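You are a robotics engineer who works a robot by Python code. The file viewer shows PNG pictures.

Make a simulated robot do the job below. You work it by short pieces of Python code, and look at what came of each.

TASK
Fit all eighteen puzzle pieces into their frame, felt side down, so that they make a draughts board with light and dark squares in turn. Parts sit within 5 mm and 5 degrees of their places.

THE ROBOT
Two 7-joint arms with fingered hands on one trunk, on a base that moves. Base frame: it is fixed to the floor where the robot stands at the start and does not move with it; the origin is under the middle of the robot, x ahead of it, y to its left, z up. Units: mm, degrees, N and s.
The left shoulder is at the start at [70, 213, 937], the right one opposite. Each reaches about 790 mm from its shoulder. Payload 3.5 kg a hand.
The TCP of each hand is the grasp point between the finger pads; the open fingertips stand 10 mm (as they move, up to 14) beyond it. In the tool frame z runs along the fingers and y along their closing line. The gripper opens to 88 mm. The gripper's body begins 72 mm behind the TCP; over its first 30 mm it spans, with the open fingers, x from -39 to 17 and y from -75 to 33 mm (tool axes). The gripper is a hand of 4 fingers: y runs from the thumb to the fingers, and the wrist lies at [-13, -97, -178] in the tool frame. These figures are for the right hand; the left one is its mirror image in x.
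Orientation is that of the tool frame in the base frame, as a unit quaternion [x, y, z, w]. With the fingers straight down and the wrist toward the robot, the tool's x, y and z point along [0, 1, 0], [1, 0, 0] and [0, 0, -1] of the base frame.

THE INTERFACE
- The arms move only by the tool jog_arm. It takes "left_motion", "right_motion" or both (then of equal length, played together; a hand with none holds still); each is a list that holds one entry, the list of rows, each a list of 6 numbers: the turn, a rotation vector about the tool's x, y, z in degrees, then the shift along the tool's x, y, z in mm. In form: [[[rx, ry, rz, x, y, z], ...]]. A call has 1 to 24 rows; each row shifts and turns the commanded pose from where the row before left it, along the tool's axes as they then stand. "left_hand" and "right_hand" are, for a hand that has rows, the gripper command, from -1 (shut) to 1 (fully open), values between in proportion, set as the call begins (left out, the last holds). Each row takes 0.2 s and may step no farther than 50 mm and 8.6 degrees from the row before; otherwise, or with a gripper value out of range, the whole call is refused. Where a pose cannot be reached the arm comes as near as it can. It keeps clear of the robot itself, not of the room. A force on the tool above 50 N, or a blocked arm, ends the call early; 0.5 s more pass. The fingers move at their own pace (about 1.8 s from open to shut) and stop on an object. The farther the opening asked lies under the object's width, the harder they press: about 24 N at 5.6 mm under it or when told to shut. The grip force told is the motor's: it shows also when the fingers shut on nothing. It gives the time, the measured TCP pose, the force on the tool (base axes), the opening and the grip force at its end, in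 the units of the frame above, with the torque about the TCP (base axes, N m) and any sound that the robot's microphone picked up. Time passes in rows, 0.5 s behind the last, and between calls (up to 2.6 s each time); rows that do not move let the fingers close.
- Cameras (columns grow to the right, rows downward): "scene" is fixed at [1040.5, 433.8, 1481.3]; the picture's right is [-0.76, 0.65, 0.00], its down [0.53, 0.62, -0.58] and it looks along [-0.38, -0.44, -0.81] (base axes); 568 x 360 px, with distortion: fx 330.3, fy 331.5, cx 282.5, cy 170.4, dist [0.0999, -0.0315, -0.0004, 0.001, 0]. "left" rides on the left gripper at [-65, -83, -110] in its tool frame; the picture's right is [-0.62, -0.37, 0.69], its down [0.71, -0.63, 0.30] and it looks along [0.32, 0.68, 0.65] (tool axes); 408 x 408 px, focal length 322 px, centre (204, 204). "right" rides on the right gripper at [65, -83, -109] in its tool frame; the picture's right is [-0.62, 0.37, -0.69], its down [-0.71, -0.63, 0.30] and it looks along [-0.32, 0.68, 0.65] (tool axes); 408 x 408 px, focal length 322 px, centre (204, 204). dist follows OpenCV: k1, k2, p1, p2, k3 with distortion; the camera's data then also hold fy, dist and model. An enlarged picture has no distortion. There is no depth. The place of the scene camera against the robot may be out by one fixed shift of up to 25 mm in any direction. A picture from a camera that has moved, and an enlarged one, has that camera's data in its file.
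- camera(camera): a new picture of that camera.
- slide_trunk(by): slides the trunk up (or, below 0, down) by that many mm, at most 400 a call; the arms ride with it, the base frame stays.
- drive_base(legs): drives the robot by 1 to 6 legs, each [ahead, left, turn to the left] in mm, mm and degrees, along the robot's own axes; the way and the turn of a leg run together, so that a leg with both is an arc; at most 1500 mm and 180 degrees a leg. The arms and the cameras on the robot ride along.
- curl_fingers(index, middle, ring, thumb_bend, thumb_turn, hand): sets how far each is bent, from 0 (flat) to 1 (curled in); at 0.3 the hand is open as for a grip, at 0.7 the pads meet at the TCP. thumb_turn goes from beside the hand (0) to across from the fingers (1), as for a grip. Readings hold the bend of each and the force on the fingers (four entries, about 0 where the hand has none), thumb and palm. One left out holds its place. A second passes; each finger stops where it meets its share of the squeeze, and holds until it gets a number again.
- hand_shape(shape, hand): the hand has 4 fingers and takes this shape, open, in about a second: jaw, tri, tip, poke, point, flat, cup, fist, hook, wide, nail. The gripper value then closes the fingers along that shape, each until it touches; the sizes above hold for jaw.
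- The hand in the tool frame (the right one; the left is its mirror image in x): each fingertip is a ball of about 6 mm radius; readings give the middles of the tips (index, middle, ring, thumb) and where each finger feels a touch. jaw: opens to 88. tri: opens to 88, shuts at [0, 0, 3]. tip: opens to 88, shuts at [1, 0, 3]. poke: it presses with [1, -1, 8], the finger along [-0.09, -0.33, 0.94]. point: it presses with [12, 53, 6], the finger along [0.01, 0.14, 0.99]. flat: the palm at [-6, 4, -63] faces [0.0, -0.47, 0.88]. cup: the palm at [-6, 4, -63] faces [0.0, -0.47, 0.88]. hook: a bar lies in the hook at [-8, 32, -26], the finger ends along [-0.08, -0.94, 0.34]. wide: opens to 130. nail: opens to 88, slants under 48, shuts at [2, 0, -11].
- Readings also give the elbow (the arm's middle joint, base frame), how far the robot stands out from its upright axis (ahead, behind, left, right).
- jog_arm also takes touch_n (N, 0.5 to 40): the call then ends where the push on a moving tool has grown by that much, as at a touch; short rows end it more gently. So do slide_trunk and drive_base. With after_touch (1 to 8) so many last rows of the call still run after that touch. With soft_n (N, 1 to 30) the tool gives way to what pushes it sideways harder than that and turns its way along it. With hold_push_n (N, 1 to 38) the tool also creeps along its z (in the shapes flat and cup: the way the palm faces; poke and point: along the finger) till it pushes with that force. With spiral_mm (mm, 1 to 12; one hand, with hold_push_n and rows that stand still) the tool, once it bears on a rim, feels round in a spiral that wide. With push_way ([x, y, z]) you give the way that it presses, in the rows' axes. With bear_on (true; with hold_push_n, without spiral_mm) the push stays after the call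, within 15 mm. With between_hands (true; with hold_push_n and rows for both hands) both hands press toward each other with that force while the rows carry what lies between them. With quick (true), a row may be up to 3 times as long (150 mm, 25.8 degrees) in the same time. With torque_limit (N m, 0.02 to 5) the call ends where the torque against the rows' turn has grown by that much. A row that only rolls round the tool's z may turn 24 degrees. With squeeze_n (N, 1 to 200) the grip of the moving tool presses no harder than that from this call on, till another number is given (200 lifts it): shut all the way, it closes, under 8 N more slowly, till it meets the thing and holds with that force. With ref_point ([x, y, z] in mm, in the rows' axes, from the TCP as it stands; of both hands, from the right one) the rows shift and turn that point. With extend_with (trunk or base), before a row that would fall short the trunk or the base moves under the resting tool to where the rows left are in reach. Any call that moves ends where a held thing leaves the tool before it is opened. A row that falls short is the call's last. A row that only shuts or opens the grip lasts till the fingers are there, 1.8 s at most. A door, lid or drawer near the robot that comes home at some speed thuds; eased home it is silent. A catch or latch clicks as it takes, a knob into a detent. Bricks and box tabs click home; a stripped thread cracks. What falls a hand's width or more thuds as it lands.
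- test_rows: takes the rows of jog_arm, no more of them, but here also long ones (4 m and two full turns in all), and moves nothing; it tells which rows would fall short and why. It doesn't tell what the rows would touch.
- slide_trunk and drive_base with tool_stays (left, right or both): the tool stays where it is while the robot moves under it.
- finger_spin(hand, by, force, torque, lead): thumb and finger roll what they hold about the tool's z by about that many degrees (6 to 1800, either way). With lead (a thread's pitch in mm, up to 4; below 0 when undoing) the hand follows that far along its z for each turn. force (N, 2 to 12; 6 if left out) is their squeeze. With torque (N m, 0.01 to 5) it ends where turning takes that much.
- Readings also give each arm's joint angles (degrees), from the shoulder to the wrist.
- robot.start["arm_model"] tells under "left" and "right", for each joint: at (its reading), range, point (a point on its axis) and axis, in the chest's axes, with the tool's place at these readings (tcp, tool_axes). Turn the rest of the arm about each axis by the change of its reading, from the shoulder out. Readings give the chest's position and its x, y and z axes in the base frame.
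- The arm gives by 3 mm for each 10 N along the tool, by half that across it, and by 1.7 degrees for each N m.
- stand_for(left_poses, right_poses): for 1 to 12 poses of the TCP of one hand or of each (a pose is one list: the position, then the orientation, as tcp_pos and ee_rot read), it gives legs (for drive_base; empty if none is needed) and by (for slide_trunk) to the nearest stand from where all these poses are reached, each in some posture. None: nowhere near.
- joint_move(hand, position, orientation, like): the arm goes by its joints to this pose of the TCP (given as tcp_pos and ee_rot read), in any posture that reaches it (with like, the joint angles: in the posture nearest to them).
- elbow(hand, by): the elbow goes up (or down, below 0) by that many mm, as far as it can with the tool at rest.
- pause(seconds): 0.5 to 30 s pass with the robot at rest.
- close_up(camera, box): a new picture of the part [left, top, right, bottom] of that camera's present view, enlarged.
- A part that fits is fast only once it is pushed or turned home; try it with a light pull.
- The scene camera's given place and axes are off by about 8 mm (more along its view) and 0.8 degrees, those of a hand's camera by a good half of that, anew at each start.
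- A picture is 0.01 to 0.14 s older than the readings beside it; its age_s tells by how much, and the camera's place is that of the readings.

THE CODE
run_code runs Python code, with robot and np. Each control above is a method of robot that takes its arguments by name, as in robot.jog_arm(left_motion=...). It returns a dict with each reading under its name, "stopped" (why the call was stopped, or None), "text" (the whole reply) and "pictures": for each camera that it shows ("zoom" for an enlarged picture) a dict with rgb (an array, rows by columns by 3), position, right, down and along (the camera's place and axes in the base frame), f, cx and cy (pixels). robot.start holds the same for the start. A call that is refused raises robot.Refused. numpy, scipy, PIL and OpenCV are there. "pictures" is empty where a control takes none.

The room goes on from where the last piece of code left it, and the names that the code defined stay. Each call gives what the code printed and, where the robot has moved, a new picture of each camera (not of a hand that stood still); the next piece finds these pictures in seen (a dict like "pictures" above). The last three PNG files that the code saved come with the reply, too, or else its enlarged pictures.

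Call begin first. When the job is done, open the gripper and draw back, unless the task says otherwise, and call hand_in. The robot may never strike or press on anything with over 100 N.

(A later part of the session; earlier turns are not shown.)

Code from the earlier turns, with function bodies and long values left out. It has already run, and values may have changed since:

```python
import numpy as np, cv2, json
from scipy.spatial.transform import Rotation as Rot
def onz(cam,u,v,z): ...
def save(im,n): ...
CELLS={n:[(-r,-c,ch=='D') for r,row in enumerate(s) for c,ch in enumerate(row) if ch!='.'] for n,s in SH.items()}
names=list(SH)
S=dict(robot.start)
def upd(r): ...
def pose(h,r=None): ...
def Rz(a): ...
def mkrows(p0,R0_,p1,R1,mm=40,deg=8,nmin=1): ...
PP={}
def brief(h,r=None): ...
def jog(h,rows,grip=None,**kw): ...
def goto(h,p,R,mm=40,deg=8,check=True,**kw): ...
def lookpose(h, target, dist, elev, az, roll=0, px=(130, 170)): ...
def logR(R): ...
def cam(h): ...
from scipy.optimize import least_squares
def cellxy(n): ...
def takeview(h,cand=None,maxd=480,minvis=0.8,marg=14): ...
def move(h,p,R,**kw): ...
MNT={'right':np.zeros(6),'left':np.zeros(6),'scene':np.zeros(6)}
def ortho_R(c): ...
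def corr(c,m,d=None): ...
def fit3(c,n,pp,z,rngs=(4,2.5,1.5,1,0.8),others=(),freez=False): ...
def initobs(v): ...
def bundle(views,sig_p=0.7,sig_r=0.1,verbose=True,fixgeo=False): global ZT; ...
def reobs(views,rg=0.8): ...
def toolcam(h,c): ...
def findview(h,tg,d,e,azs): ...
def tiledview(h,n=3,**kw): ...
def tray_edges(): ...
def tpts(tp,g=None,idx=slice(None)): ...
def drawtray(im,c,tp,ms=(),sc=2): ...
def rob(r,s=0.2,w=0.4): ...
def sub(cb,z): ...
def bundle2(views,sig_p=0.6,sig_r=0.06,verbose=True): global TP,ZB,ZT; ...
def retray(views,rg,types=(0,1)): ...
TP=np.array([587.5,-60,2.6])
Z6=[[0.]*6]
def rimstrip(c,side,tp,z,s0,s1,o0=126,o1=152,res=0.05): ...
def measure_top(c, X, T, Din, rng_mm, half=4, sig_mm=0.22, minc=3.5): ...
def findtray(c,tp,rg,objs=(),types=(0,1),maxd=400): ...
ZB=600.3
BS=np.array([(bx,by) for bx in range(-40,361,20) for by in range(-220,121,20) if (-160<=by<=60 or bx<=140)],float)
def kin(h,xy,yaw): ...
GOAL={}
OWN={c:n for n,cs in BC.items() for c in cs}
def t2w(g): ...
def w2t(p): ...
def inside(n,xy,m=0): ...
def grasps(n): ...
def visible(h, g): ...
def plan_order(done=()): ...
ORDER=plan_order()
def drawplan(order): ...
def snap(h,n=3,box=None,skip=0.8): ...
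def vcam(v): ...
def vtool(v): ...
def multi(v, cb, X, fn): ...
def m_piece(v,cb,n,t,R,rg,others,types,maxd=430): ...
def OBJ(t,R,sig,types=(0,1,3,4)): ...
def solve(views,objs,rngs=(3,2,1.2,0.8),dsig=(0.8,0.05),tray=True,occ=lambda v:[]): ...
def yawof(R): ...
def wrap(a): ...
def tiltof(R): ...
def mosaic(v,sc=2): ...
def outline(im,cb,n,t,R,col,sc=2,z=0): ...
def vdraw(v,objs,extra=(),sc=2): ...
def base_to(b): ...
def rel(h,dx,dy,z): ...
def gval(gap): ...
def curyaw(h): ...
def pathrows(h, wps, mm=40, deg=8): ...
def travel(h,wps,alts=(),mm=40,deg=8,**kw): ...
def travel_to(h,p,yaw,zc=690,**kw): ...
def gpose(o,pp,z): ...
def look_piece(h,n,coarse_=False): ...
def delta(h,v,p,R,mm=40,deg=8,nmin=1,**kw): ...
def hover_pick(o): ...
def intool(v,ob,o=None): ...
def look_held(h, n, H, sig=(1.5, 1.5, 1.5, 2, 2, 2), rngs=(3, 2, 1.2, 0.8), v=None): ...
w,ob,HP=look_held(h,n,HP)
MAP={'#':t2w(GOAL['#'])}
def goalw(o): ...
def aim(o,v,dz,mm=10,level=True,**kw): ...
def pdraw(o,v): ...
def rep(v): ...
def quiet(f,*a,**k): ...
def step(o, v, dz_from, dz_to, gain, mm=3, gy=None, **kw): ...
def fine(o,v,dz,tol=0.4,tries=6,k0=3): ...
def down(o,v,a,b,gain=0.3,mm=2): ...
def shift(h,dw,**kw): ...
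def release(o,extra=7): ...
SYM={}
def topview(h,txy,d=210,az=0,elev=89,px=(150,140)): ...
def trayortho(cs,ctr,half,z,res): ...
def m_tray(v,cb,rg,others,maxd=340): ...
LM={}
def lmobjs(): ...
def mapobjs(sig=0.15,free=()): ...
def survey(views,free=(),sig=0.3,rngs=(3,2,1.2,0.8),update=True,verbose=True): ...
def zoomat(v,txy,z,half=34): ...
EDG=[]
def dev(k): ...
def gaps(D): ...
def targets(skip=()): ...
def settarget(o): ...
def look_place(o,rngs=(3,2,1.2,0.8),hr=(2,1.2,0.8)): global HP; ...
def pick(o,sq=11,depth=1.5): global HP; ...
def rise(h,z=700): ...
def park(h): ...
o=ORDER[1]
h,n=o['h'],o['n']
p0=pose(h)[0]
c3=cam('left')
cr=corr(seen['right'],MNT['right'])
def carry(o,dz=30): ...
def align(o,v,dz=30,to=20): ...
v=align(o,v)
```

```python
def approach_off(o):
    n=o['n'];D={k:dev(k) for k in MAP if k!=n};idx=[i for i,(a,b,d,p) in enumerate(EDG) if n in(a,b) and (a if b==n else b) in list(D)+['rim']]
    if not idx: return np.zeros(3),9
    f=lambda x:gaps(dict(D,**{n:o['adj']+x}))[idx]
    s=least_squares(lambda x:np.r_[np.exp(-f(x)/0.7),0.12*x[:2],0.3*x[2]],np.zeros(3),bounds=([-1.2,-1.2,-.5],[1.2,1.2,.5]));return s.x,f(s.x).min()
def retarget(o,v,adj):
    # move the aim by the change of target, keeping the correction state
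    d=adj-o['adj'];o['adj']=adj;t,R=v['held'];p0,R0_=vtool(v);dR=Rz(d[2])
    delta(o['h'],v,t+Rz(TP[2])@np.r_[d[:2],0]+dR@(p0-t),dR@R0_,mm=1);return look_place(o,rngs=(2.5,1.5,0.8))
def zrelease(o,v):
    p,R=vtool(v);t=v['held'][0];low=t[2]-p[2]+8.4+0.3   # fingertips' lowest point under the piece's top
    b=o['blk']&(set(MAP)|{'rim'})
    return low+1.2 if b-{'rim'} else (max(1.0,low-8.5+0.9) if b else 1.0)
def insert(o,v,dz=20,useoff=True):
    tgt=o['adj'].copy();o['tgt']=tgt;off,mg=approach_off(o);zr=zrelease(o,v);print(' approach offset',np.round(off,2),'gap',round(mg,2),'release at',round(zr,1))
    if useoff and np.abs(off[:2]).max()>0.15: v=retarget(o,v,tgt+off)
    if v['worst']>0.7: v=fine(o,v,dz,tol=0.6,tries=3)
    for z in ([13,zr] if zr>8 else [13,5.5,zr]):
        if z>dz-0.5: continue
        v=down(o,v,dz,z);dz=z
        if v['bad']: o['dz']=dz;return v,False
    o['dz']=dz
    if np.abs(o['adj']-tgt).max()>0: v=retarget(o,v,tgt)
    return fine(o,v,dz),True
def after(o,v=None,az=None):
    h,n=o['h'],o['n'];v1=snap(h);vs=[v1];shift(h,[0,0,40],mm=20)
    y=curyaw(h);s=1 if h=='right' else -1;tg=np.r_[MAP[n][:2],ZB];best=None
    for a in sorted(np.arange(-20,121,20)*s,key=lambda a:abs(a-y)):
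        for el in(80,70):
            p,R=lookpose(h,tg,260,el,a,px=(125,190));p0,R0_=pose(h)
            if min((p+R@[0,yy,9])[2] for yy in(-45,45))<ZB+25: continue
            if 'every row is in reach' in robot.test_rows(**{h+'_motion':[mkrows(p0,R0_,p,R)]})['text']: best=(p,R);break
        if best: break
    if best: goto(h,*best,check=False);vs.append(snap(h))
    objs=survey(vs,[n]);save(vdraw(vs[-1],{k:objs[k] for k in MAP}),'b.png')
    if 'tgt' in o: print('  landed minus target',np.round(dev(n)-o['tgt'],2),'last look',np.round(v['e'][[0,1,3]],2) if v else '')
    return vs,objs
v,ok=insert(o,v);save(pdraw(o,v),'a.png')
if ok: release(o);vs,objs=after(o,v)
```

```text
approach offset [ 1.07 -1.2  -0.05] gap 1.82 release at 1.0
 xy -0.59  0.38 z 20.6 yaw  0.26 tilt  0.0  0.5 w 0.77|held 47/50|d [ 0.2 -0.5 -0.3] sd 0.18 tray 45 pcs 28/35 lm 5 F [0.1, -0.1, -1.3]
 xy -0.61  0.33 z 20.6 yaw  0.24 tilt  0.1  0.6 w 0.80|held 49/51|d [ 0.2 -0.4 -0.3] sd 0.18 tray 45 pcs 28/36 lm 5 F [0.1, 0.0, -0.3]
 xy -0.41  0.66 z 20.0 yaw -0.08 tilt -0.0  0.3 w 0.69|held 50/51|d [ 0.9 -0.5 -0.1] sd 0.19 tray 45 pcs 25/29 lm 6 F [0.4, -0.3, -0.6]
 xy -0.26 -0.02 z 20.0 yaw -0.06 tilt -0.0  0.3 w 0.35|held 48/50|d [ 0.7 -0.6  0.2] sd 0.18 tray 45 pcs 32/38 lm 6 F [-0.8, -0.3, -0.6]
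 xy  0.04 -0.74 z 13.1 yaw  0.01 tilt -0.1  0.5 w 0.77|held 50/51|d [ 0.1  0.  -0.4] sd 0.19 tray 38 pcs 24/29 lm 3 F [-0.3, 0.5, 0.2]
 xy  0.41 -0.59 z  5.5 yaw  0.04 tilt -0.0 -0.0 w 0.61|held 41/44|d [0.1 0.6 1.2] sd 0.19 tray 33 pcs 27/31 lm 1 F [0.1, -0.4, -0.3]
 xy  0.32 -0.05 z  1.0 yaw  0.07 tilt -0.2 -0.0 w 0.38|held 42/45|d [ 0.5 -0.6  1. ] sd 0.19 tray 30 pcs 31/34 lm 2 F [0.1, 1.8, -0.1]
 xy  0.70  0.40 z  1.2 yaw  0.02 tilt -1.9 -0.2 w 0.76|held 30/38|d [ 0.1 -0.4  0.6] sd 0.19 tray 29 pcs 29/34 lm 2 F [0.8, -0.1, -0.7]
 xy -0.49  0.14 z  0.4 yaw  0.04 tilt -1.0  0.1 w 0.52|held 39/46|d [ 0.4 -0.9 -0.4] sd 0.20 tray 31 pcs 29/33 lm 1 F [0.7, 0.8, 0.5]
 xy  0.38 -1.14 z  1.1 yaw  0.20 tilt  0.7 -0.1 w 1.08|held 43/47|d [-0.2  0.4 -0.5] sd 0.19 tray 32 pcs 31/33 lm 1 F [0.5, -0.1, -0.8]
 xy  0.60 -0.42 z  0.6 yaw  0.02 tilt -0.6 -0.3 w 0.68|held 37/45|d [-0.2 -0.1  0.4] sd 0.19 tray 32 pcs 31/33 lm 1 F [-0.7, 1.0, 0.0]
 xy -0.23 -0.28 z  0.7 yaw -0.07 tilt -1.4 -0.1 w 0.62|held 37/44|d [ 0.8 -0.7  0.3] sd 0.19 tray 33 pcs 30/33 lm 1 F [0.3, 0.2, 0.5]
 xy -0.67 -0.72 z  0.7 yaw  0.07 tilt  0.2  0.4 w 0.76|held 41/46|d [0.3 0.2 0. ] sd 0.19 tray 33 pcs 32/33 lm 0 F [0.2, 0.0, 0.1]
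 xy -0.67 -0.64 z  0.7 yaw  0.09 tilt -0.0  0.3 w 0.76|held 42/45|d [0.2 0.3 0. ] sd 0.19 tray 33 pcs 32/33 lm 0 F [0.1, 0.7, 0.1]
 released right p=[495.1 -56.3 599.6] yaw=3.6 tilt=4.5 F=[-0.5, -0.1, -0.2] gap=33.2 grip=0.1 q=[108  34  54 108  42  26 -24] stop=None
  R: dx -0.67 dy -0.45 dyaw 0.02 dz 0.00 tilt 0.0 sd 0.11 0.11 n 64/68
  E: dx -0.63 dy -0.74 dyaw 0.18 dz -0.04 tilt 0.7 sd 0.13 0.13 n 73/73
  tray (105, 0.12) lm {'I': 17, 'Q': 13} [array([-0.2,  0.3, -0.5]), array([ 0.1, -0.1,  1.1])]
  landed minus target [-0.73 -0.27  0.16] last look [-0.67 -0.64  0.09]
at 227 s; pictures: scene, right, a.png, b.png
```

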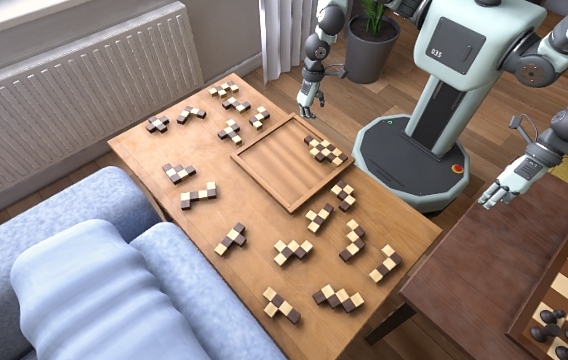

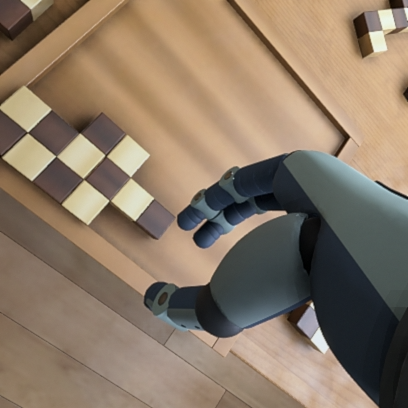

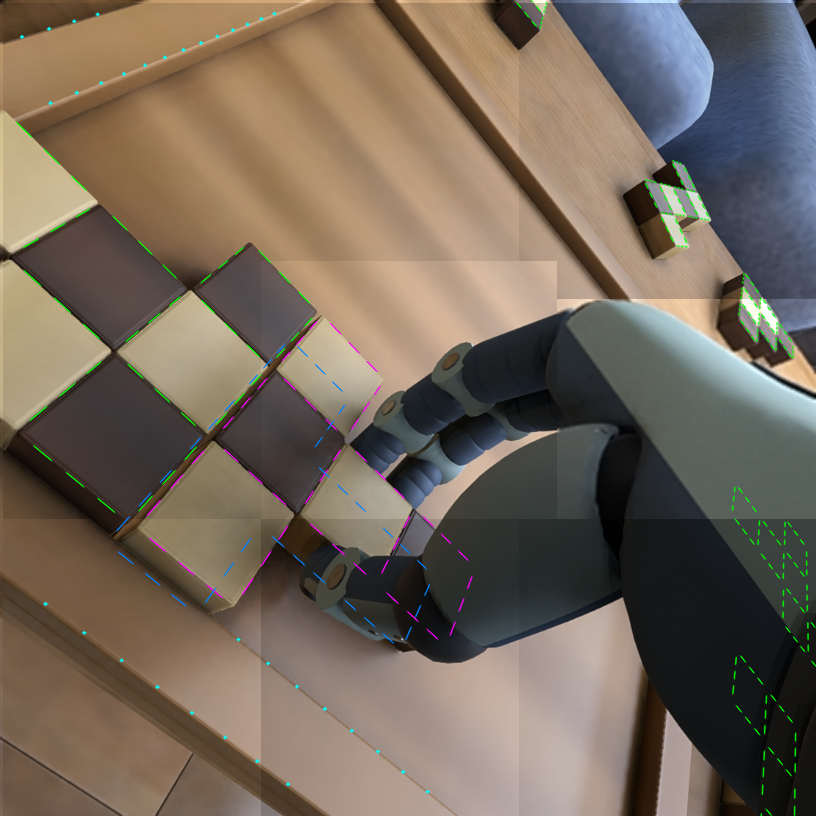

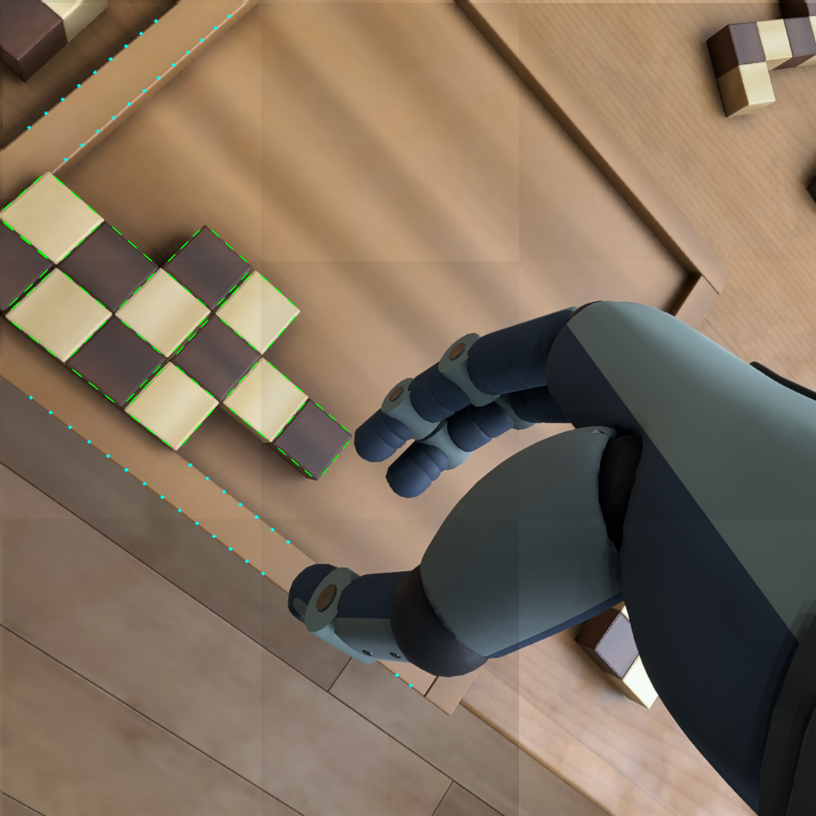

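```python
def step(o,v,dz_from,dz_to,gain,mm=3,gy=None,level=True,wig=0,**kw):
    t,R=v['held'];e=v['e'];Q=Rz(TP[2]);gy=max(gain,0.6) if gy is None else gy
    sh=Q@np.r_[-gain*e[:2],0]+[0,0,(dz_to-dz_from)-gain*(e[2]-dz_from)]
    tl=np.r_[v['tl'][:2],0];gt=0.7 if (np.linalg.norm(tl)>0.5 and level and dz_from>17) else 0
    dR=Rot.from_rotvec(np.radians(Q@(-gt*np.clip(tl,-3,3))+[0,0,-gy*e[3]])).as_matrix()
    p0,R0_=vtool(v);p1=t+sh+dR@(p0-t);R1=dR@R0_
    if wig: pm=p1+[0,0,wig];return jog(o['h'],mkrows(p0,R0_,pm,R1)+mkrows(pm,R1,p1,R1),**kw)
    return delta(o['h'],v,p1,R1,mm=mm,**kw)
def zrelease(o,v):
    p,R=vtool(v);t=v['held'][0]+v['held'][1]@np.r_[o['c'],0];low=t[2]-p[2]+8.4+0.3+7*np.sin(np.radians(tiltof(R)))
    b=o['blk']&(set(MAP)|{'rim'})
    return low+1.2 if b-{'rim'} else (max(1.8,low-8.5+1.0) if b else 1.8)
BS=BS[BS[:,1]<=80]
o=ORDER[2];h,n=o['h'],o['n'];rise(h);pick(o);v=carry(o);v=align(o,v)
print('wiggle test')
for k in range(6): step(o,v,20,20,0.0,gy=0,level=False,wig=1.5);v=look_place(o)
save(pdraw(o,v),'b.png')
```

```text
H seen [ 676.5 -287.3   -2.2] 587.9 was [ 675.5 -287.4   -2.1] n 53 53 0.08
 before [-0.49 -0.24 -1.58] gripped [-0.4   0.51 -2.13] [-0.09  0.19 -0.91] lifted [-0.43  0.17 -2.13] [-0.23  0.05 -0.79] 65 68 [6.0, 4.6, 0.1, 0.0, 10.7, 0.1] 71.3
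H target [-0.49 -0.26  0.19] min gap to placed (0.66, 'E') min gap left 0.48
right p=[545.9 -25.2 627.1] yaw=92.2 tilt=0.1 F=[0.6, 0.3, -0.7] gap=71.3 grip=10.6 q=[ 112   34   52  106   25  -22 -103] stop=None
 xy  1.51  0.21 z 29.1 yaw  0.04 tilt  0.4  0.3 w 1.47|held 67/68|d [ 0.7 -0.9 -0.7] sd 0.18 tray 13 pcs 66/67 lm 56 F [0.6, 0.3, -0.7]
 xy  0.49  0.61 z 21.0 yaw -0.04 tilt  0.1 -0.1 w 0.64|held 67/69|d [1.3 0.5 0.1] sd 0.18 tray 12 pcs 69/73 lm 59 F [0.4, 0.1, -0.6]
 xy -0.14  1.01 z 20.0 yaw -0.04 tilt  0.1 -0.3 w 1.06|held 66/68|d [ 0.4 -0.6  0.1] sd 0.18 tray 9 pcs 65/67 lm 60 F [-0.5, 0.2, -0.7]
 xy -0.07  0.22 z 20.2 yaw -0.04 tilt  0.2 -0.3 w 0.27|held 65/68|d [-0.1  0.7 -0.1] sd 0.18 tray 9 pcs 66/68 lm 60 F [-0.2, 0.0, -0.4]
wiggle test
 xy -0.68  0.53 z 19.9 yaw -0.85 tilt  0.2  0.1 w 1.21|held 65/68|d [-0.2  0.6 -0. ] sd 0.18 tray 9 pcs 66/67 lm 60 F [0.1, 0.2, -0.3]
 xy -0.24  0.49 z 19.8 yaw -0.17 tilt  0.1 -0.0 w 0.57|held 66/69|d [-0.1  0.6 -0.1] sd 0.18 tray 9 pcs 65/68 lm 61 F [-0.2, 0.4, -0.3]
 xy  0.53 -0.07 z 20.2 yaw -0.09 tilt  0.1  0.1 w 0.59|held 65/68|d [-0.2  0.6 -0.1] sd 0.18 tray 9 pcs 70/73 lm 61 F [-0.2, -0.5, -1.4]
 xy  0.55 -0.19 z 20.1 yaw  0.23 tilt  0.1 -0.1 w 0.71|held 66/68|d [-0.2  0.7 -0.1] sd 0.18 tray 9 pcs 68/73 lm 60 F [0.0, 0.1, 0.4]
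 xy  0.54 -0.21 z 20.2 yaw  0.24 tilt  0.1 -0.1 w 0.72|held 65/68|d [-0.2  0.7 -0.1] sd 0.18 tray 9 pcs 70/73 lm 59 F [0.2, -0.1, -0.7]
 xy -0.11 -0.16 z 20.2 yaw -0.42 tilt  0.1 -0.0 w 0.35|held 65/69|d [-0.2  0.6 -0.1] sd 0.18 tray 9 pcs 64/67 lm 59 F [-0.2, 0.5, 0.2]
at 250 s; pictures: scene, right, left, a.png, b.png
```

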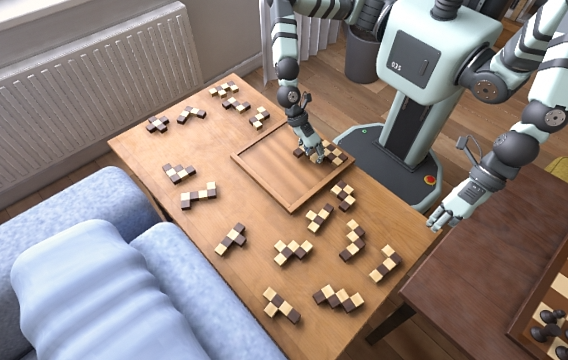

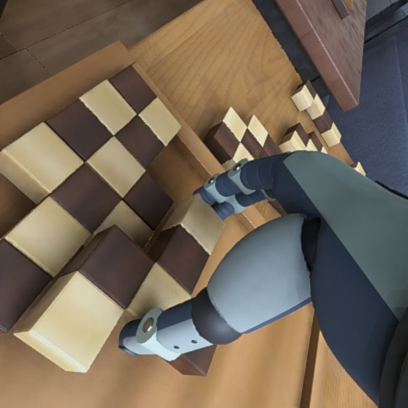

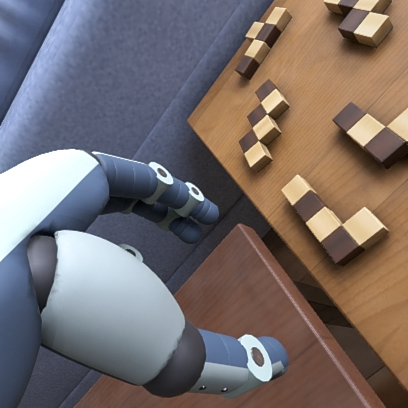

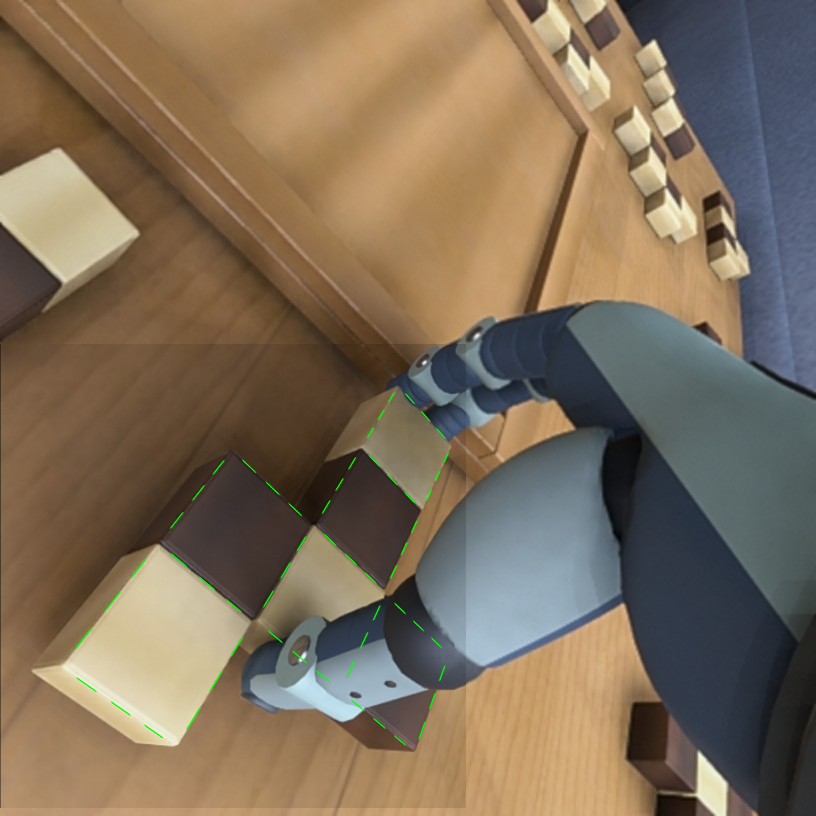

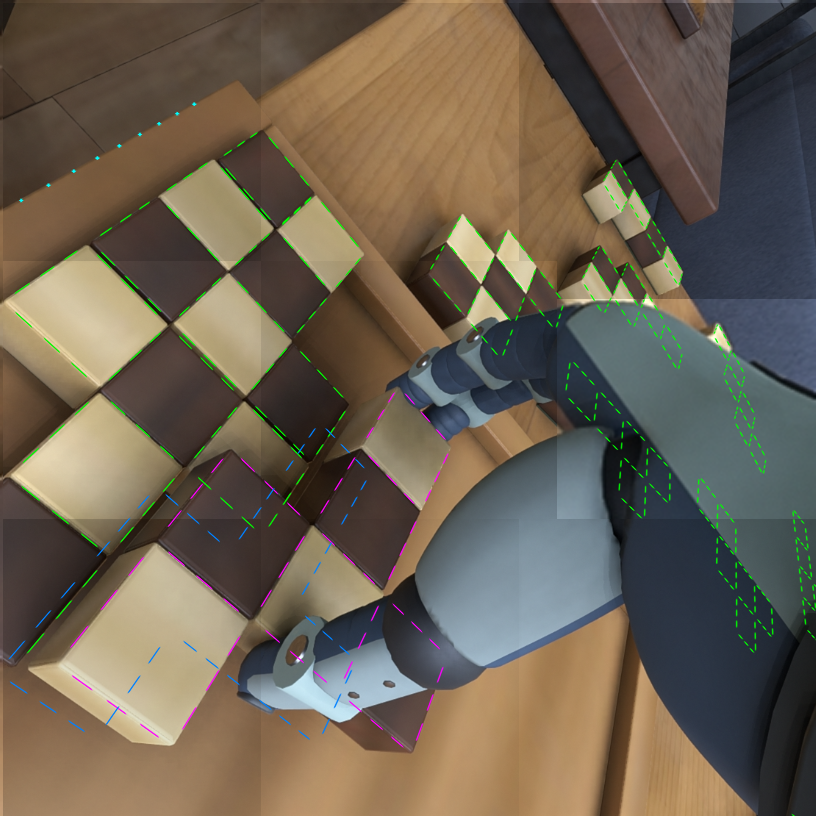

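```python
def tl_(v): a,b=intool(v,dict(t=v['held'][0],R=v['held'][1]),o);print('      tool',np.round(vtool(v)[0],2),'inhand',a,b,S['clock'])
tl_(v)
for by in(4,4,-4,-4,-1.5,1.5):
    r=upd(robot.slide_trunk(by=by));v=look_place(o);tl_(v)
for by in(4,4,-4,-4):
    shift(h,[0,0,by],mm=4);v=look_place(o);tl_(v)
```

```text
tool [545.09 -23.88 618.13] inhand [-0.09 -0.25 -2.3 ] [-0.29  0.23 -0.37] 249.8
 xy  0.19 -0.65 z 23.1 yaw -0.48 tilt  0.2  0.1 w 0.87|held 67/69|d [ 0.3 -0.7  0.5] sd 0.18 tray 12 pcs 71/73 lm 58 F [0.4, -0.3, -0.8]
      tool [545.48 -24.33 621.01] inhand [-0.04 -0.28 -2.31] [-0.33  0.27 -0.3 ] 250.6
 xy -0.05  0.05 z 28.1 yaw -0.18 tilt  0.1  0.2 w 0.20|held 66/68|d [ 0.9 -0.4 -0. ] sd 0.18 tray 12 pcs 68/71 lm 57 F [-0.1, -0.2, 0.0]
      tool [545.04 -23.63 625.98] inhand [-0.12 -0.29 -2.32] [-0.31  0.46 -0.58] 251.4
 xy  0.27 -0.41 z 24.1 yaw -0.22 tilt  0.1 -0.0 w 0.50|held 66/69|d [-0.2 -0.1  0.2] sd 0.18 tray 12 pcs 70/73 lm 58 F [0.3, -0.8, 0.3]
      tool [545.34 -24.08 622.01] inhand [-0.17 -0.28 -2.34] [-0.29  0.29 -0.54] 252.2
 xy -0.13 -0.78 z 20.1 yaw -0.27 tilt  0.1 -0.1 w 0.91|held 66/69|d [ 1.  -0.7 -0.8] sd 0.18 tray 9 pcs 63/68 lm 60 F [0.0, 0.9, -0.5]
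      tool [544.96 -24.49 618.03] inhand [-0.19 -0.27 -2.32] [-0.26  0.22 -0.52] 253.0
 xy  0.74 -0.69 z 18.5 yaw  0.13 tilt -0.4  1.2 w 0.82|held 63/67|d [ 0.3 -0.4 -0. ] sd 0.18 tray 9 pcs 68/71 lm 60 F [-0.2, -0.4, 0.4]
      tool [544.88 -24.25 616.42] inhand [-1.   -0.38 -2.13] [ 0.15  1.46 -0.93] 253.7
 xy  1.04 -0.45 z 19.9 yaw  0.14 tilt -0.3  1.3 w 0.87|held 65/67|d [ 0.1 -0.7  1.3] sd 0.18 tray 9 pcs 70/74 lm 60 F [-0.4, -0.2, -0.7]
      tool [545.11 -23.97 617.81] inhand [-1.05 -0.41 -2.12] [ 0.07  1.52 -0.9 ] 254.5
 xy  0.44 -0.52 z 23.1 yaw  0.04 tilt -0.2  1.2 w 0.58|held 64/67|d [ 0.2 -0.8 -0.5] sd 0.18 tray 13 pcs 68/73 lm 57 F [0.1, -0.2, 0.5]
      tool [544.59 -24.11 621.06] inhand [-1.01 -0.37 -2.08] [ 0.06  1.54 -0.8 ] 255.2
 xy -0.05 -0.30 z 27.6 yaw  0.06 tilt -0.2  1.5 w 0.41|held 63/67|d [ 0.6 -0.1  0.3] sd 0.18 tray 12 pcs 71/73 lm 56 F [0.4, -0.1, 0.0]
      tool [544.18 -23.93 625.49] inhand [-0.92 -0.35 -2.12] [ 0.02  1.78 -0.91] 255.9
 xy -0.30 -0.90 z 23.4 yaw -0.89 tilt  0.1  1.5 w 1.35|held 66/70|d [ 1.9 -0.6  0. ] sd 0.18 tray 13 pcs 65/67 lm 57 F [0.5, 0.0, 0.3]
      tool [544.74 -24.29 621.68] inhand [-0.41 -0.63 -1.8 ] [-0.28  1.76  0.1 ] 256.5
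 xy -0.05 -0.69 z 19.4 yaw -0.82 tilt  0.0  1.6 w 1.12|held 66/69|d [0.6 0.7 0.4] sd 0.18 tray 9 pcs 64/68 lm 60 F [-0.6, 0.4, -0.4]
      tool [544.92 -24.21 617.66] inhand [-0.46 -0.49 -1.87] [-0.19  1.85 -0.  ] 257.1
at 257 s; pictures: scene, 1498_zoom.png, 1499_zoom.png, 1500_zoom.png
```

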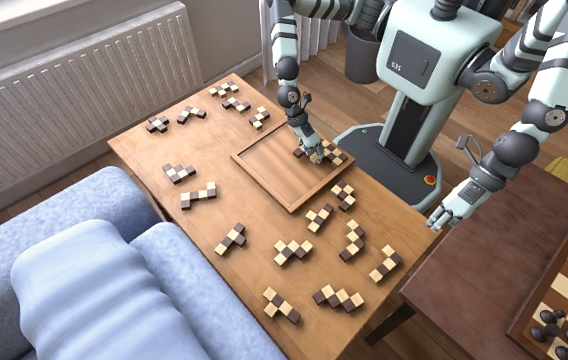

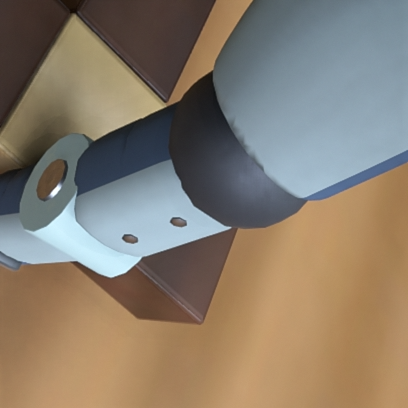

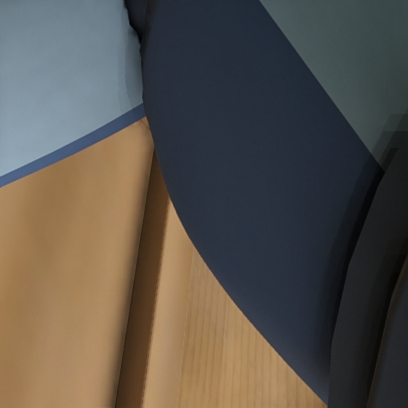

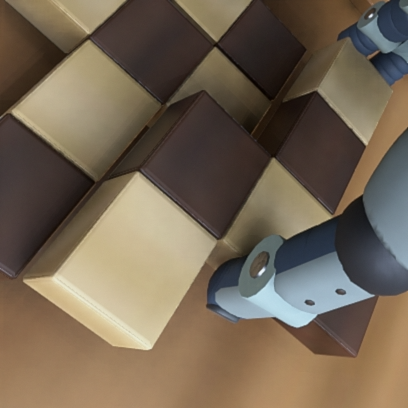

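```python
def fine(o,v,dz,tol=0.36,tries=10,k0=2.2):
    for k in range(tries):
        if v['worst']<tol+0.035*k and abs(v['e'][2]-dz)<1.0: break
        step(o,v,dz,dz,1/(k0+0.15*k));v=look_place(o,rngs=(2,1.2,0.8))
    return v
step(o,v,20,20,0.5);v=look_place(o)
v,ok=insert(o,v);save(pdraw(o,v),'a.png')
if ok: release(o);vs,objs=after(o,v)
```

```text
xy  0.98 -0.35 z 20.3 yaw  0.90 tilt -0.4  0.4 w 1.46|held 67/69|d [ 1.4 -0.9 -0. ] sd 0.18 tray 9 pcs 71/73 lm 60 F [0.3, 0.1, -1.1]
 approach offset [ 1.18 -1.13  0.04] gap 1.8 release at 1.8
 xy  0.57 -0.04 z 19.9 yaw  0.91 tilt -0.5  0.3 w 1.07|held 64/69|d [ 1.5  0.7 -0.9] sd 0.18 tray 9 pcs 71/73 lm 60 F [0.4, 0.6, -0.7]
 xy -0.20 -0.32 z 19.5 yaw -0.62 tilt -0.2 -1.5 w 0.69|held 64/68|d [ 1.4 -0.7  0.5] sd 0.18 tray 9 pcs 72/73 lm 62 F [0.1, 0.2, -1.1]
 xy -0.35  0.46 z 21.1 yaw -0.14 tilt -0.1 -0.6 w 0.51|held 65/69|d [ 0.6 -0.4  0.2] sd 0.18 tray 9 pcs 71/73 lm 58 F [0.4, 0.1, -1.1]
 xy -0.05 -0.28 z 19.9 yaw  0.03 tilt -0.0 -0.1 w 0.30|held 64/69|d [-0.2 -0.2  0.3] sd 0.18 tray 9 pcs 71/74 lm 58 F [0.1, -0.4, -1.3]
 xy  0.47 -0.54 z 12.6 yaw  1.35 tilt -0.2 -0.2 w 1.33|held 66/68|d [-0.1 -0.6 -0.1] sd 0.18 tray 9 pcs 63/69 lm 63 F [0.2, 0.9, -0.7]
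 xy -0.02 -0.57 z  5.2 yaw -0.43 tilt -0.1 -0.4 w 0.81|held 64/68|d [0.7 0.1 0.2] sd 0.18 tray 9 pcs 62/67 lm 70 F [-0.4, 0.5, 0.0]
 xy -0.10 -0.35 z  1.6 yaw -0.58 tilt -0.1 -0.5 w 0.68|held 55/59|d [ 0.5 -1.2 -0.1] sd 0.17 tray 9 pcs 62/68 lm 71 F [-0.2, 0.3, -0.7]
 xy -0.50  0.25 z  1.7 yaw -1.03 tilt -0.0 -0.8 w 0.95|held 52/57|d [ 0.1 -1.7  0.1] sd 0.19 tray 9 pcs 58/68 lm 70 F [0.3, -0.5, -1.3]
 xy  0.25 -0.45 z  1.6 yaw -0.17 tilt -0.1 -0.3 w 0.56|held 56/61|d [ 1.4 -0.6 -0.2] sd 0.18 tray 9 pcs 56/67 lm 63 F [0.5, 0.6, -0.2]
 xy -0.43 -0.25 z  1.9 yaw -0.06 tilt -0.0 -0.2 w 0.42|held 53/54|d [ 0.1 -0.2 -0. ] sd 0.18 tray 9 pcs 56/67 lm 62 F [-0.3, -0.5, -0.9]
 released right p=[543.7 -24.5 600.5] yaw=92.5 tilt=0.3 F=[0.0, -0.3, -0.5] gap=79.5 grip=0.1 q=[ 108   34   51  104   23  -21 -105] stop=None
  #: dx 0.15 dy -0.19 dyaw 0.00 dz 0.00 tilt 0.0 sd 0.11 0.13 n 10/12
  R: dx -0.60 dy -0.51 dyaw 0.12 dz -0.00 tilt 0.0 sd 0.11 0.12 n 71/74
  E: dx -0.56 dy -0.32 dyaw -0.39 dz 0.00 tilt 0.0 sd 0.12 0.14 n 45/47
  H: dx -0.34 dy -0.30 dyaw 0.93 dz -0.31 tilt 0.7 sd 0.13 0.15 n 75/79
  tray (55, 0.21) lm {'O': 17, 'P': 7, 'Q': 106} [array([0.1, 0.6, 0.2]), array([ 0. , -1.1, -0. ])]
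  landed minus target [ 0.15 -0.04  0.74] last look [-0.43 -0.25 -0.06]
at 276 s; pictures: scene, right, a.png, b.png
```

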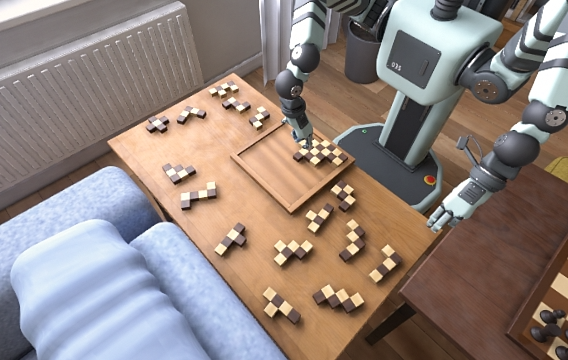

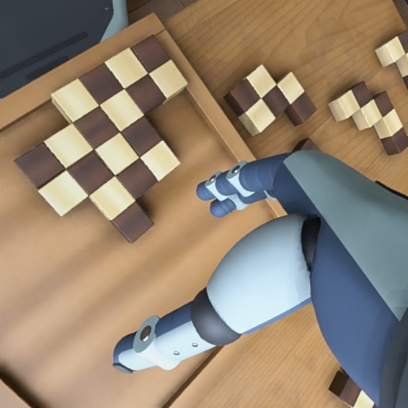

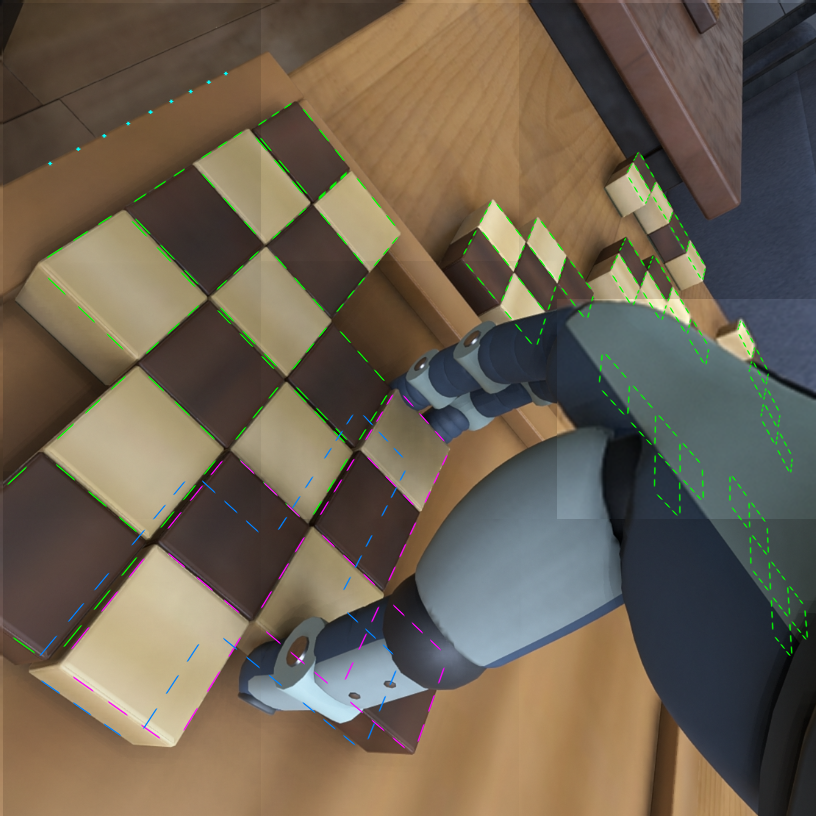

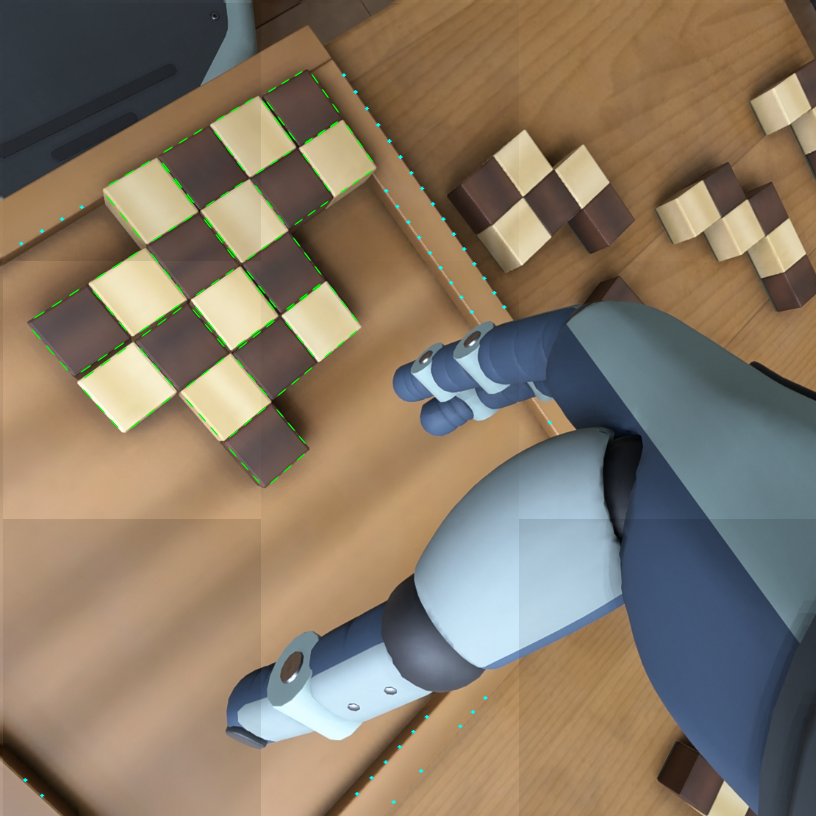

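```python
D,g=targets();print('min future gap',round(min(x for x,(a,b,d,p) in zip(g,EDG) if not(a in MAP and (b in MAP or b=='rim'))),2))
park('right')
o=ORDER[3];h,n=o['h'],o['n'];pick(o,sq=8);v=carry(o);v=align(o,v);save(pdraw(o,v),'b.png')
```

```text
min future gap 0.16
L seen [790.8 349.6 -10. ] 587.8 was [791.4 348.3 -10. ] n 58 57 0.1
 before [-0.36  0.01 -1.73] gripped [-0.78  0.35 -1.58] [0.83 0.52 0.57] lifted [-1.1   0.34 -1.35] [0.46 1.7  0.18] 52 55 [3.0, 4.6, 0.1, 0.1, 7.6, 0.1] 46.4
L target [ 0.13 -0.11 -0.03] min gap to placed (0.27, 'H') min gap left 0.16
left p=[ 512.7 -124.7  627.1] yaw=2.9 tilt=0.1 F=[0.7, 0.2, -0.2] gap=46.1 grip=8.0 q=[132 -12  14 103  14   8  17] stop=None
 xy  1.54 -0.16 z 27.9 yaw  0.10 tilt  2.7  0.7 w 1.46|held 49/52|d [0.1 1.2 0.5] sd 0.19 tray 48 pcs 7/9 lm 27 F [0.7, 0.2, -0.2]
 xy -0.65  0.64 z 21.7 yaw  0.02 tilt  1.1  0.6 w 0.88|held 52/52|d [ 0.4  0.2 -0. ] sd 0.18 tray 51 pcs 8/10 lm 21 F [-0.5, 0.4, -1.6]
 xy -0.81  0.72 z 19.7 yaw -0.05 tilt  0.3  0.6 w 0.96|held 51/51|d [-0.9 -0.7 -0.7] sd 0.18 tray 51 pcs 7/10 lm 20 F [0.1, -0.1, -0.8]
 xy -0.79 -0.75 z 20.0 yaw  0.01 tilt  0.1  0.3 w 0.86|held 51/52|d [ 1.4 -0.8  0.4] sd 0.20 tray 51 pcs 7/9 lm 17 F [0.4, 0.8, -0.5]
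at 303 s; pictures: scene, right, left, a.png, b.png
```

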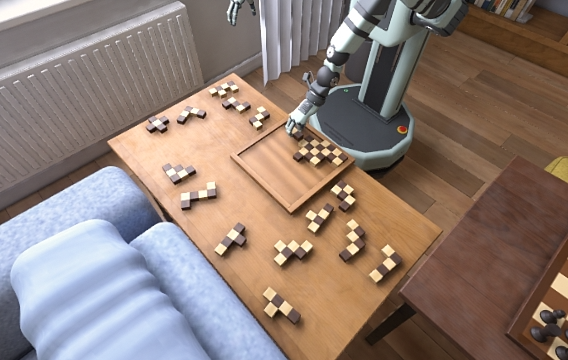

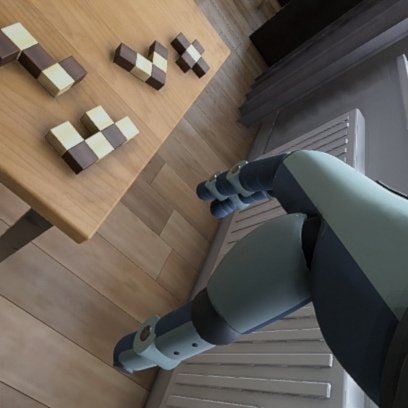

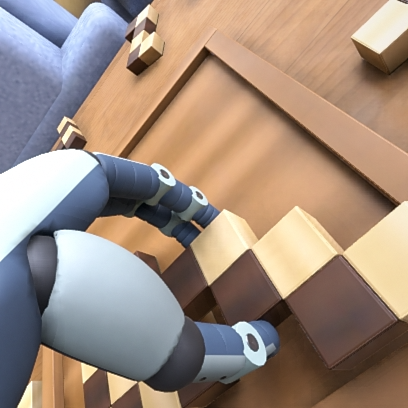

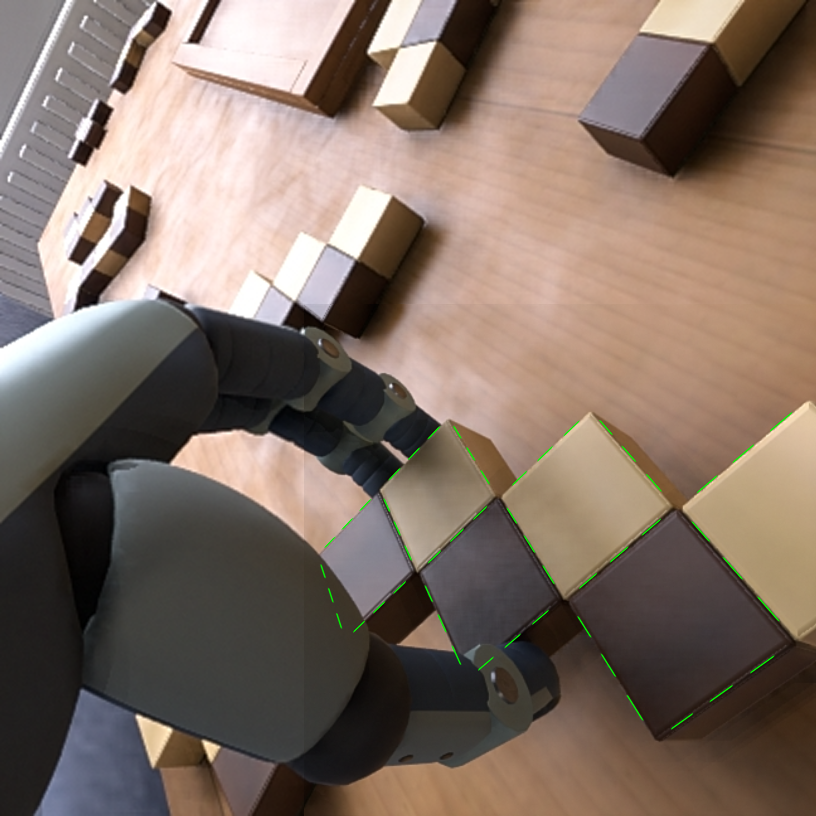

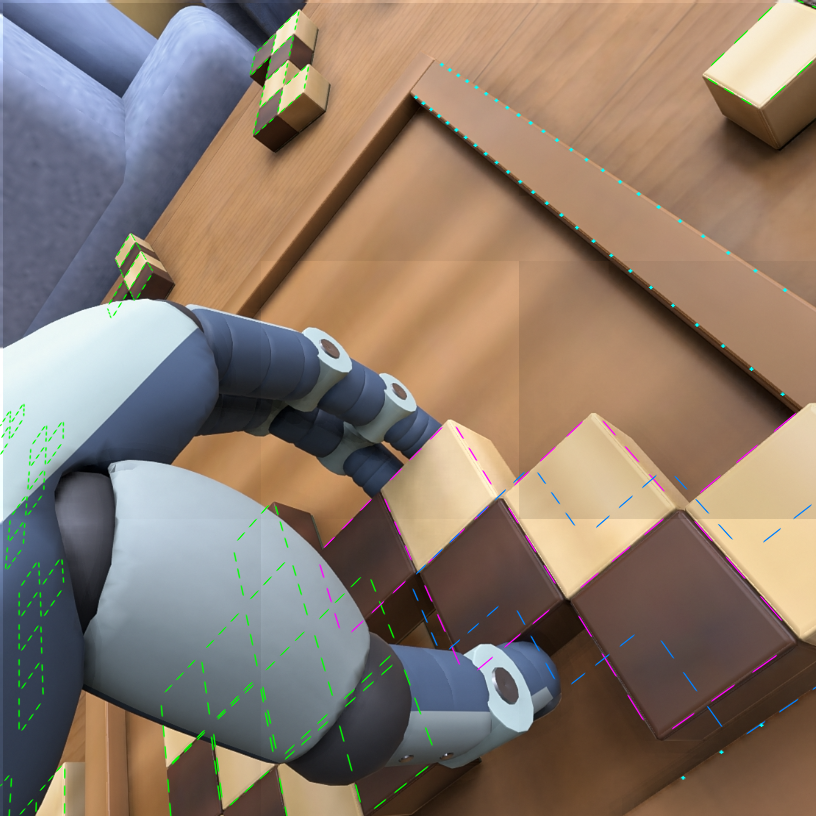

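```python
def approach_off(o,rim):
    n=o['n'];D={k:dev(k) for k in MAP if k!=n};E=[(i,(a if b==n else b)) for i,(a,b,d,p) in enumerate(EDG) if n in(a,b)]
    E=[(i,k) for i,k in E if k in D or (rim and k=='rim')]
    if not E: return np.zeros(3),9,9
    idx=[i for i,k in E];isr=np.array([k=='rim' for i,k in E]);hard=np.array([k in('rim','#') for i,k in E])
    f=lambda x:gaps(dict(D,**{n:o['tgt']+x}))[idx]
    ex=(np.where(hard,0.,0.7) if rim else 0.)
    s=least_squares(lambda x:np.r_[np.exp(-(f(x)+ex)/0.7),0.1*x[:2],0.25*x[2]],np.zeros(3),bounds=([-1.5,-1.5,-.8],[1.5,1.5,.8]));g=f(s.x)
    return s.x,(g[~isr].min() if (~isr).any() else 9),(g[isr].min() if isr.any() else 9)
def stage1(o,v,dz=20):
    o['tgt']=o.get('tgt',o['adj'].copy());off,mg,_=approach_off(o,False);zr=zrelease(o,v);print(' stage 1 offset',np.round(off,2),'gap',round(mg,2),'release at',round(zr,1))
    if np.abs(o['tgt']+off-o['adj']).max()>0.15: v=retarget(o,v,o['tgt']+off)
    v=fine(o,v,dz,tol=max(0.35,min(1.0,mg-0.6)),tries=8,k0=3)
    z=max(12.5,zr);v=down(o,v,dz,z,gain=0.25);o['dz']=z
    return v,not v['bad']
def stage2(o,v):
    dz=o['dz'];zr=zrelease(o,v);off,mg,rg=approach_off(o,True)
    if rg<9:
        print(' stage 2 offset',np.round(off,2),'gap',round(mg,2),'rim',round(rg,2))
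        if np.abs(o['tgt']+off-o['adj']).max()>0.15: v=retarget(o,v,o['tgt']+off)
        v=fine(o,v,dz,tol=max(0.35,min(1.0,rg-0.5)),tries=6,k0=2.5)
    for z in ([5.5,zr] if rg<9 and zr<4.5 else [zr]):
        if z>dz-0.5: continue
        v=down(o,v,dz,z,gain=0.25);dz=o['dz']=z
        if v['bad']: return v,False
    if zr>8 and rg<9: return v,True
    if np.abs(o['adj']-o['tgt']).max()>0.1: v=retarget(o,v,o['tgt'].copy())
    return fine(o,v,dz),True
v,ok=stage1(o,v)
if ok: v,ok=stage2(o,v)
save(pdraw(o,v),'a.png')
if ok: release(o);vs,objs=after(o,v)
```

```text
stage 1 offset [ 0.   -1.42 -0.08] gap 1.71 release at 1.8
 xy -1.02 -0.64 z 20.7 yaw  0.12 tilt  0.1  0.3 w 1.16|held 52/52|d [1.2 0.3 1. ] sd 0.20 tray 51 pcs 8/10 lm 20 F [-0.1, -0.1, -1.0]
 xy -1.01 -0.66 z 20.5 yaw  0.13 tilt  0.1  0.3 w 1.16|held 52/52|d [1.2 0.2 1. ] sd 0.19 tray 51 pcs 8/10 lm 19 F [-0.4, -0.6, 0.0]
 xy  0.19 -0.49 z 20.5 yaw  0.05 tilt  0.2  0.2 w 0.47|held 50/52|d [ 0.8  0.8 -0.6] sd 0.20 tray 51 pcs 8/9 lm 19 F [0.7, 0.5, -0.3]
 xy -0.58  0.09 z 13.1 yaw  0.15 tilt -0.0  0.2 w 0.71|held 52/52|d [ 0.3  1.4 -0.3] sd 0.22 tray 49 pcs 7/9 lm 16 F [-0.2, 0.4, -1.1]
 stage 2 offset [ 1.5   0.24 -0.8 ] gap 0.23 rim 0.99
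 xy -0.93  0.42 z 12.3 yaw -0.24 tilt  0.2  0.3 w 1.15|held 52/52|d [ 0.8  0.5 -0.1] sd 0.20 tray 51 pcs 8/8 lm 16 F [-0.1, 0.6, -0.4]
 xy  0.01 -0.31 z 12.8 yaw -0.18 tilt  0.2  0.2 w 0.36|held 52/52|d [ 0.5 -0.2  0.3] sd 0.21 tray 51 pcs 8/8 lm 16 F [-0.6, 0.4, -0.2]
 xy -0.34 -0.34 z  4.7 yaw -0.20 tilt  0.2  0.2 w 0.52|held 49/49|d [-0.   0.1 -0.7] sd 0.22 tray 51 pcs 8/8 lm 17 F [-0.3, 0.1, -0.4]
 xy  0.04 -0.56 z  1.6 yaw  0.30 tilt -0.1 -0.3 w 0.71|held 49/49|d [-0.   0.5  0.3] sd 0.21 tray 51 pcs 9/9 lm 15 F [0.8, 0.1, -0.4]
 xy  0.90  0.39 z  1.8 yaw  0.00 tilt -0.1 -0.2 w 0.95|held 49/49|d [-0.4  0.1  0.3] sd 0.21 tray 52 pcs 8/8 lm 15 F [0.1, -0.2, 0.6]
 xy -0.06 -0.35 z  1.8 yaw -0.01 tilt -0.1 -0.3 w 0.37|held 49/49|d [ 1.1 -0.5  0.8] sd 0.25 tray 49 pcs 7/8 lm 15 F [0.4, -0.1, -0.1]
 released left p=[ 510.5 -125.9  599.2] yaw=3.0 tilt=3.3 F=[-0.4, 0.1, 0.3] gap=59.6 grip=0.1 q=[127 -10  13 104  12  15  17] stop=None
  #: dx 0.10 dy -0.19 dyaw -0.00 dz 0.00 tilt 0.0 sd 0.15 0.14 n 1/1
  R: dx -0.60 dy -0.46 dyaw 0.15 dz 0.00 tilt 0.0 sd 0.30 0.27 n 1/1
  E: dx -0.65 dy 0.08 dyaw -0.54 dz 0.01 tilt 0.0 sd 0.13 0.14 n 30/30
  H: dx -0.61 dy -0.25 dyaw 1.10 dz -0.01 tilt 0.0 sd 0.17 0.16 n 16/16
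  L: dx -0.29 dy -0.19 dyaw -0.26 dz 0.35 tilt 0.7 sd 0.12 0.11 n 100/104
  tray (120, 0.27) lm {'C': 1, 'I': 37, 'Q': 19} [array([ 0.2, -1. ,  1. ]), array([-0.1,  0.7, -0.9])]
  landed minus target [-0.42 -0.08 -0.24] last look [-0.06 -0.35 -0.01]
at 316 s; pictures: scene, left, a.png, b.png
```

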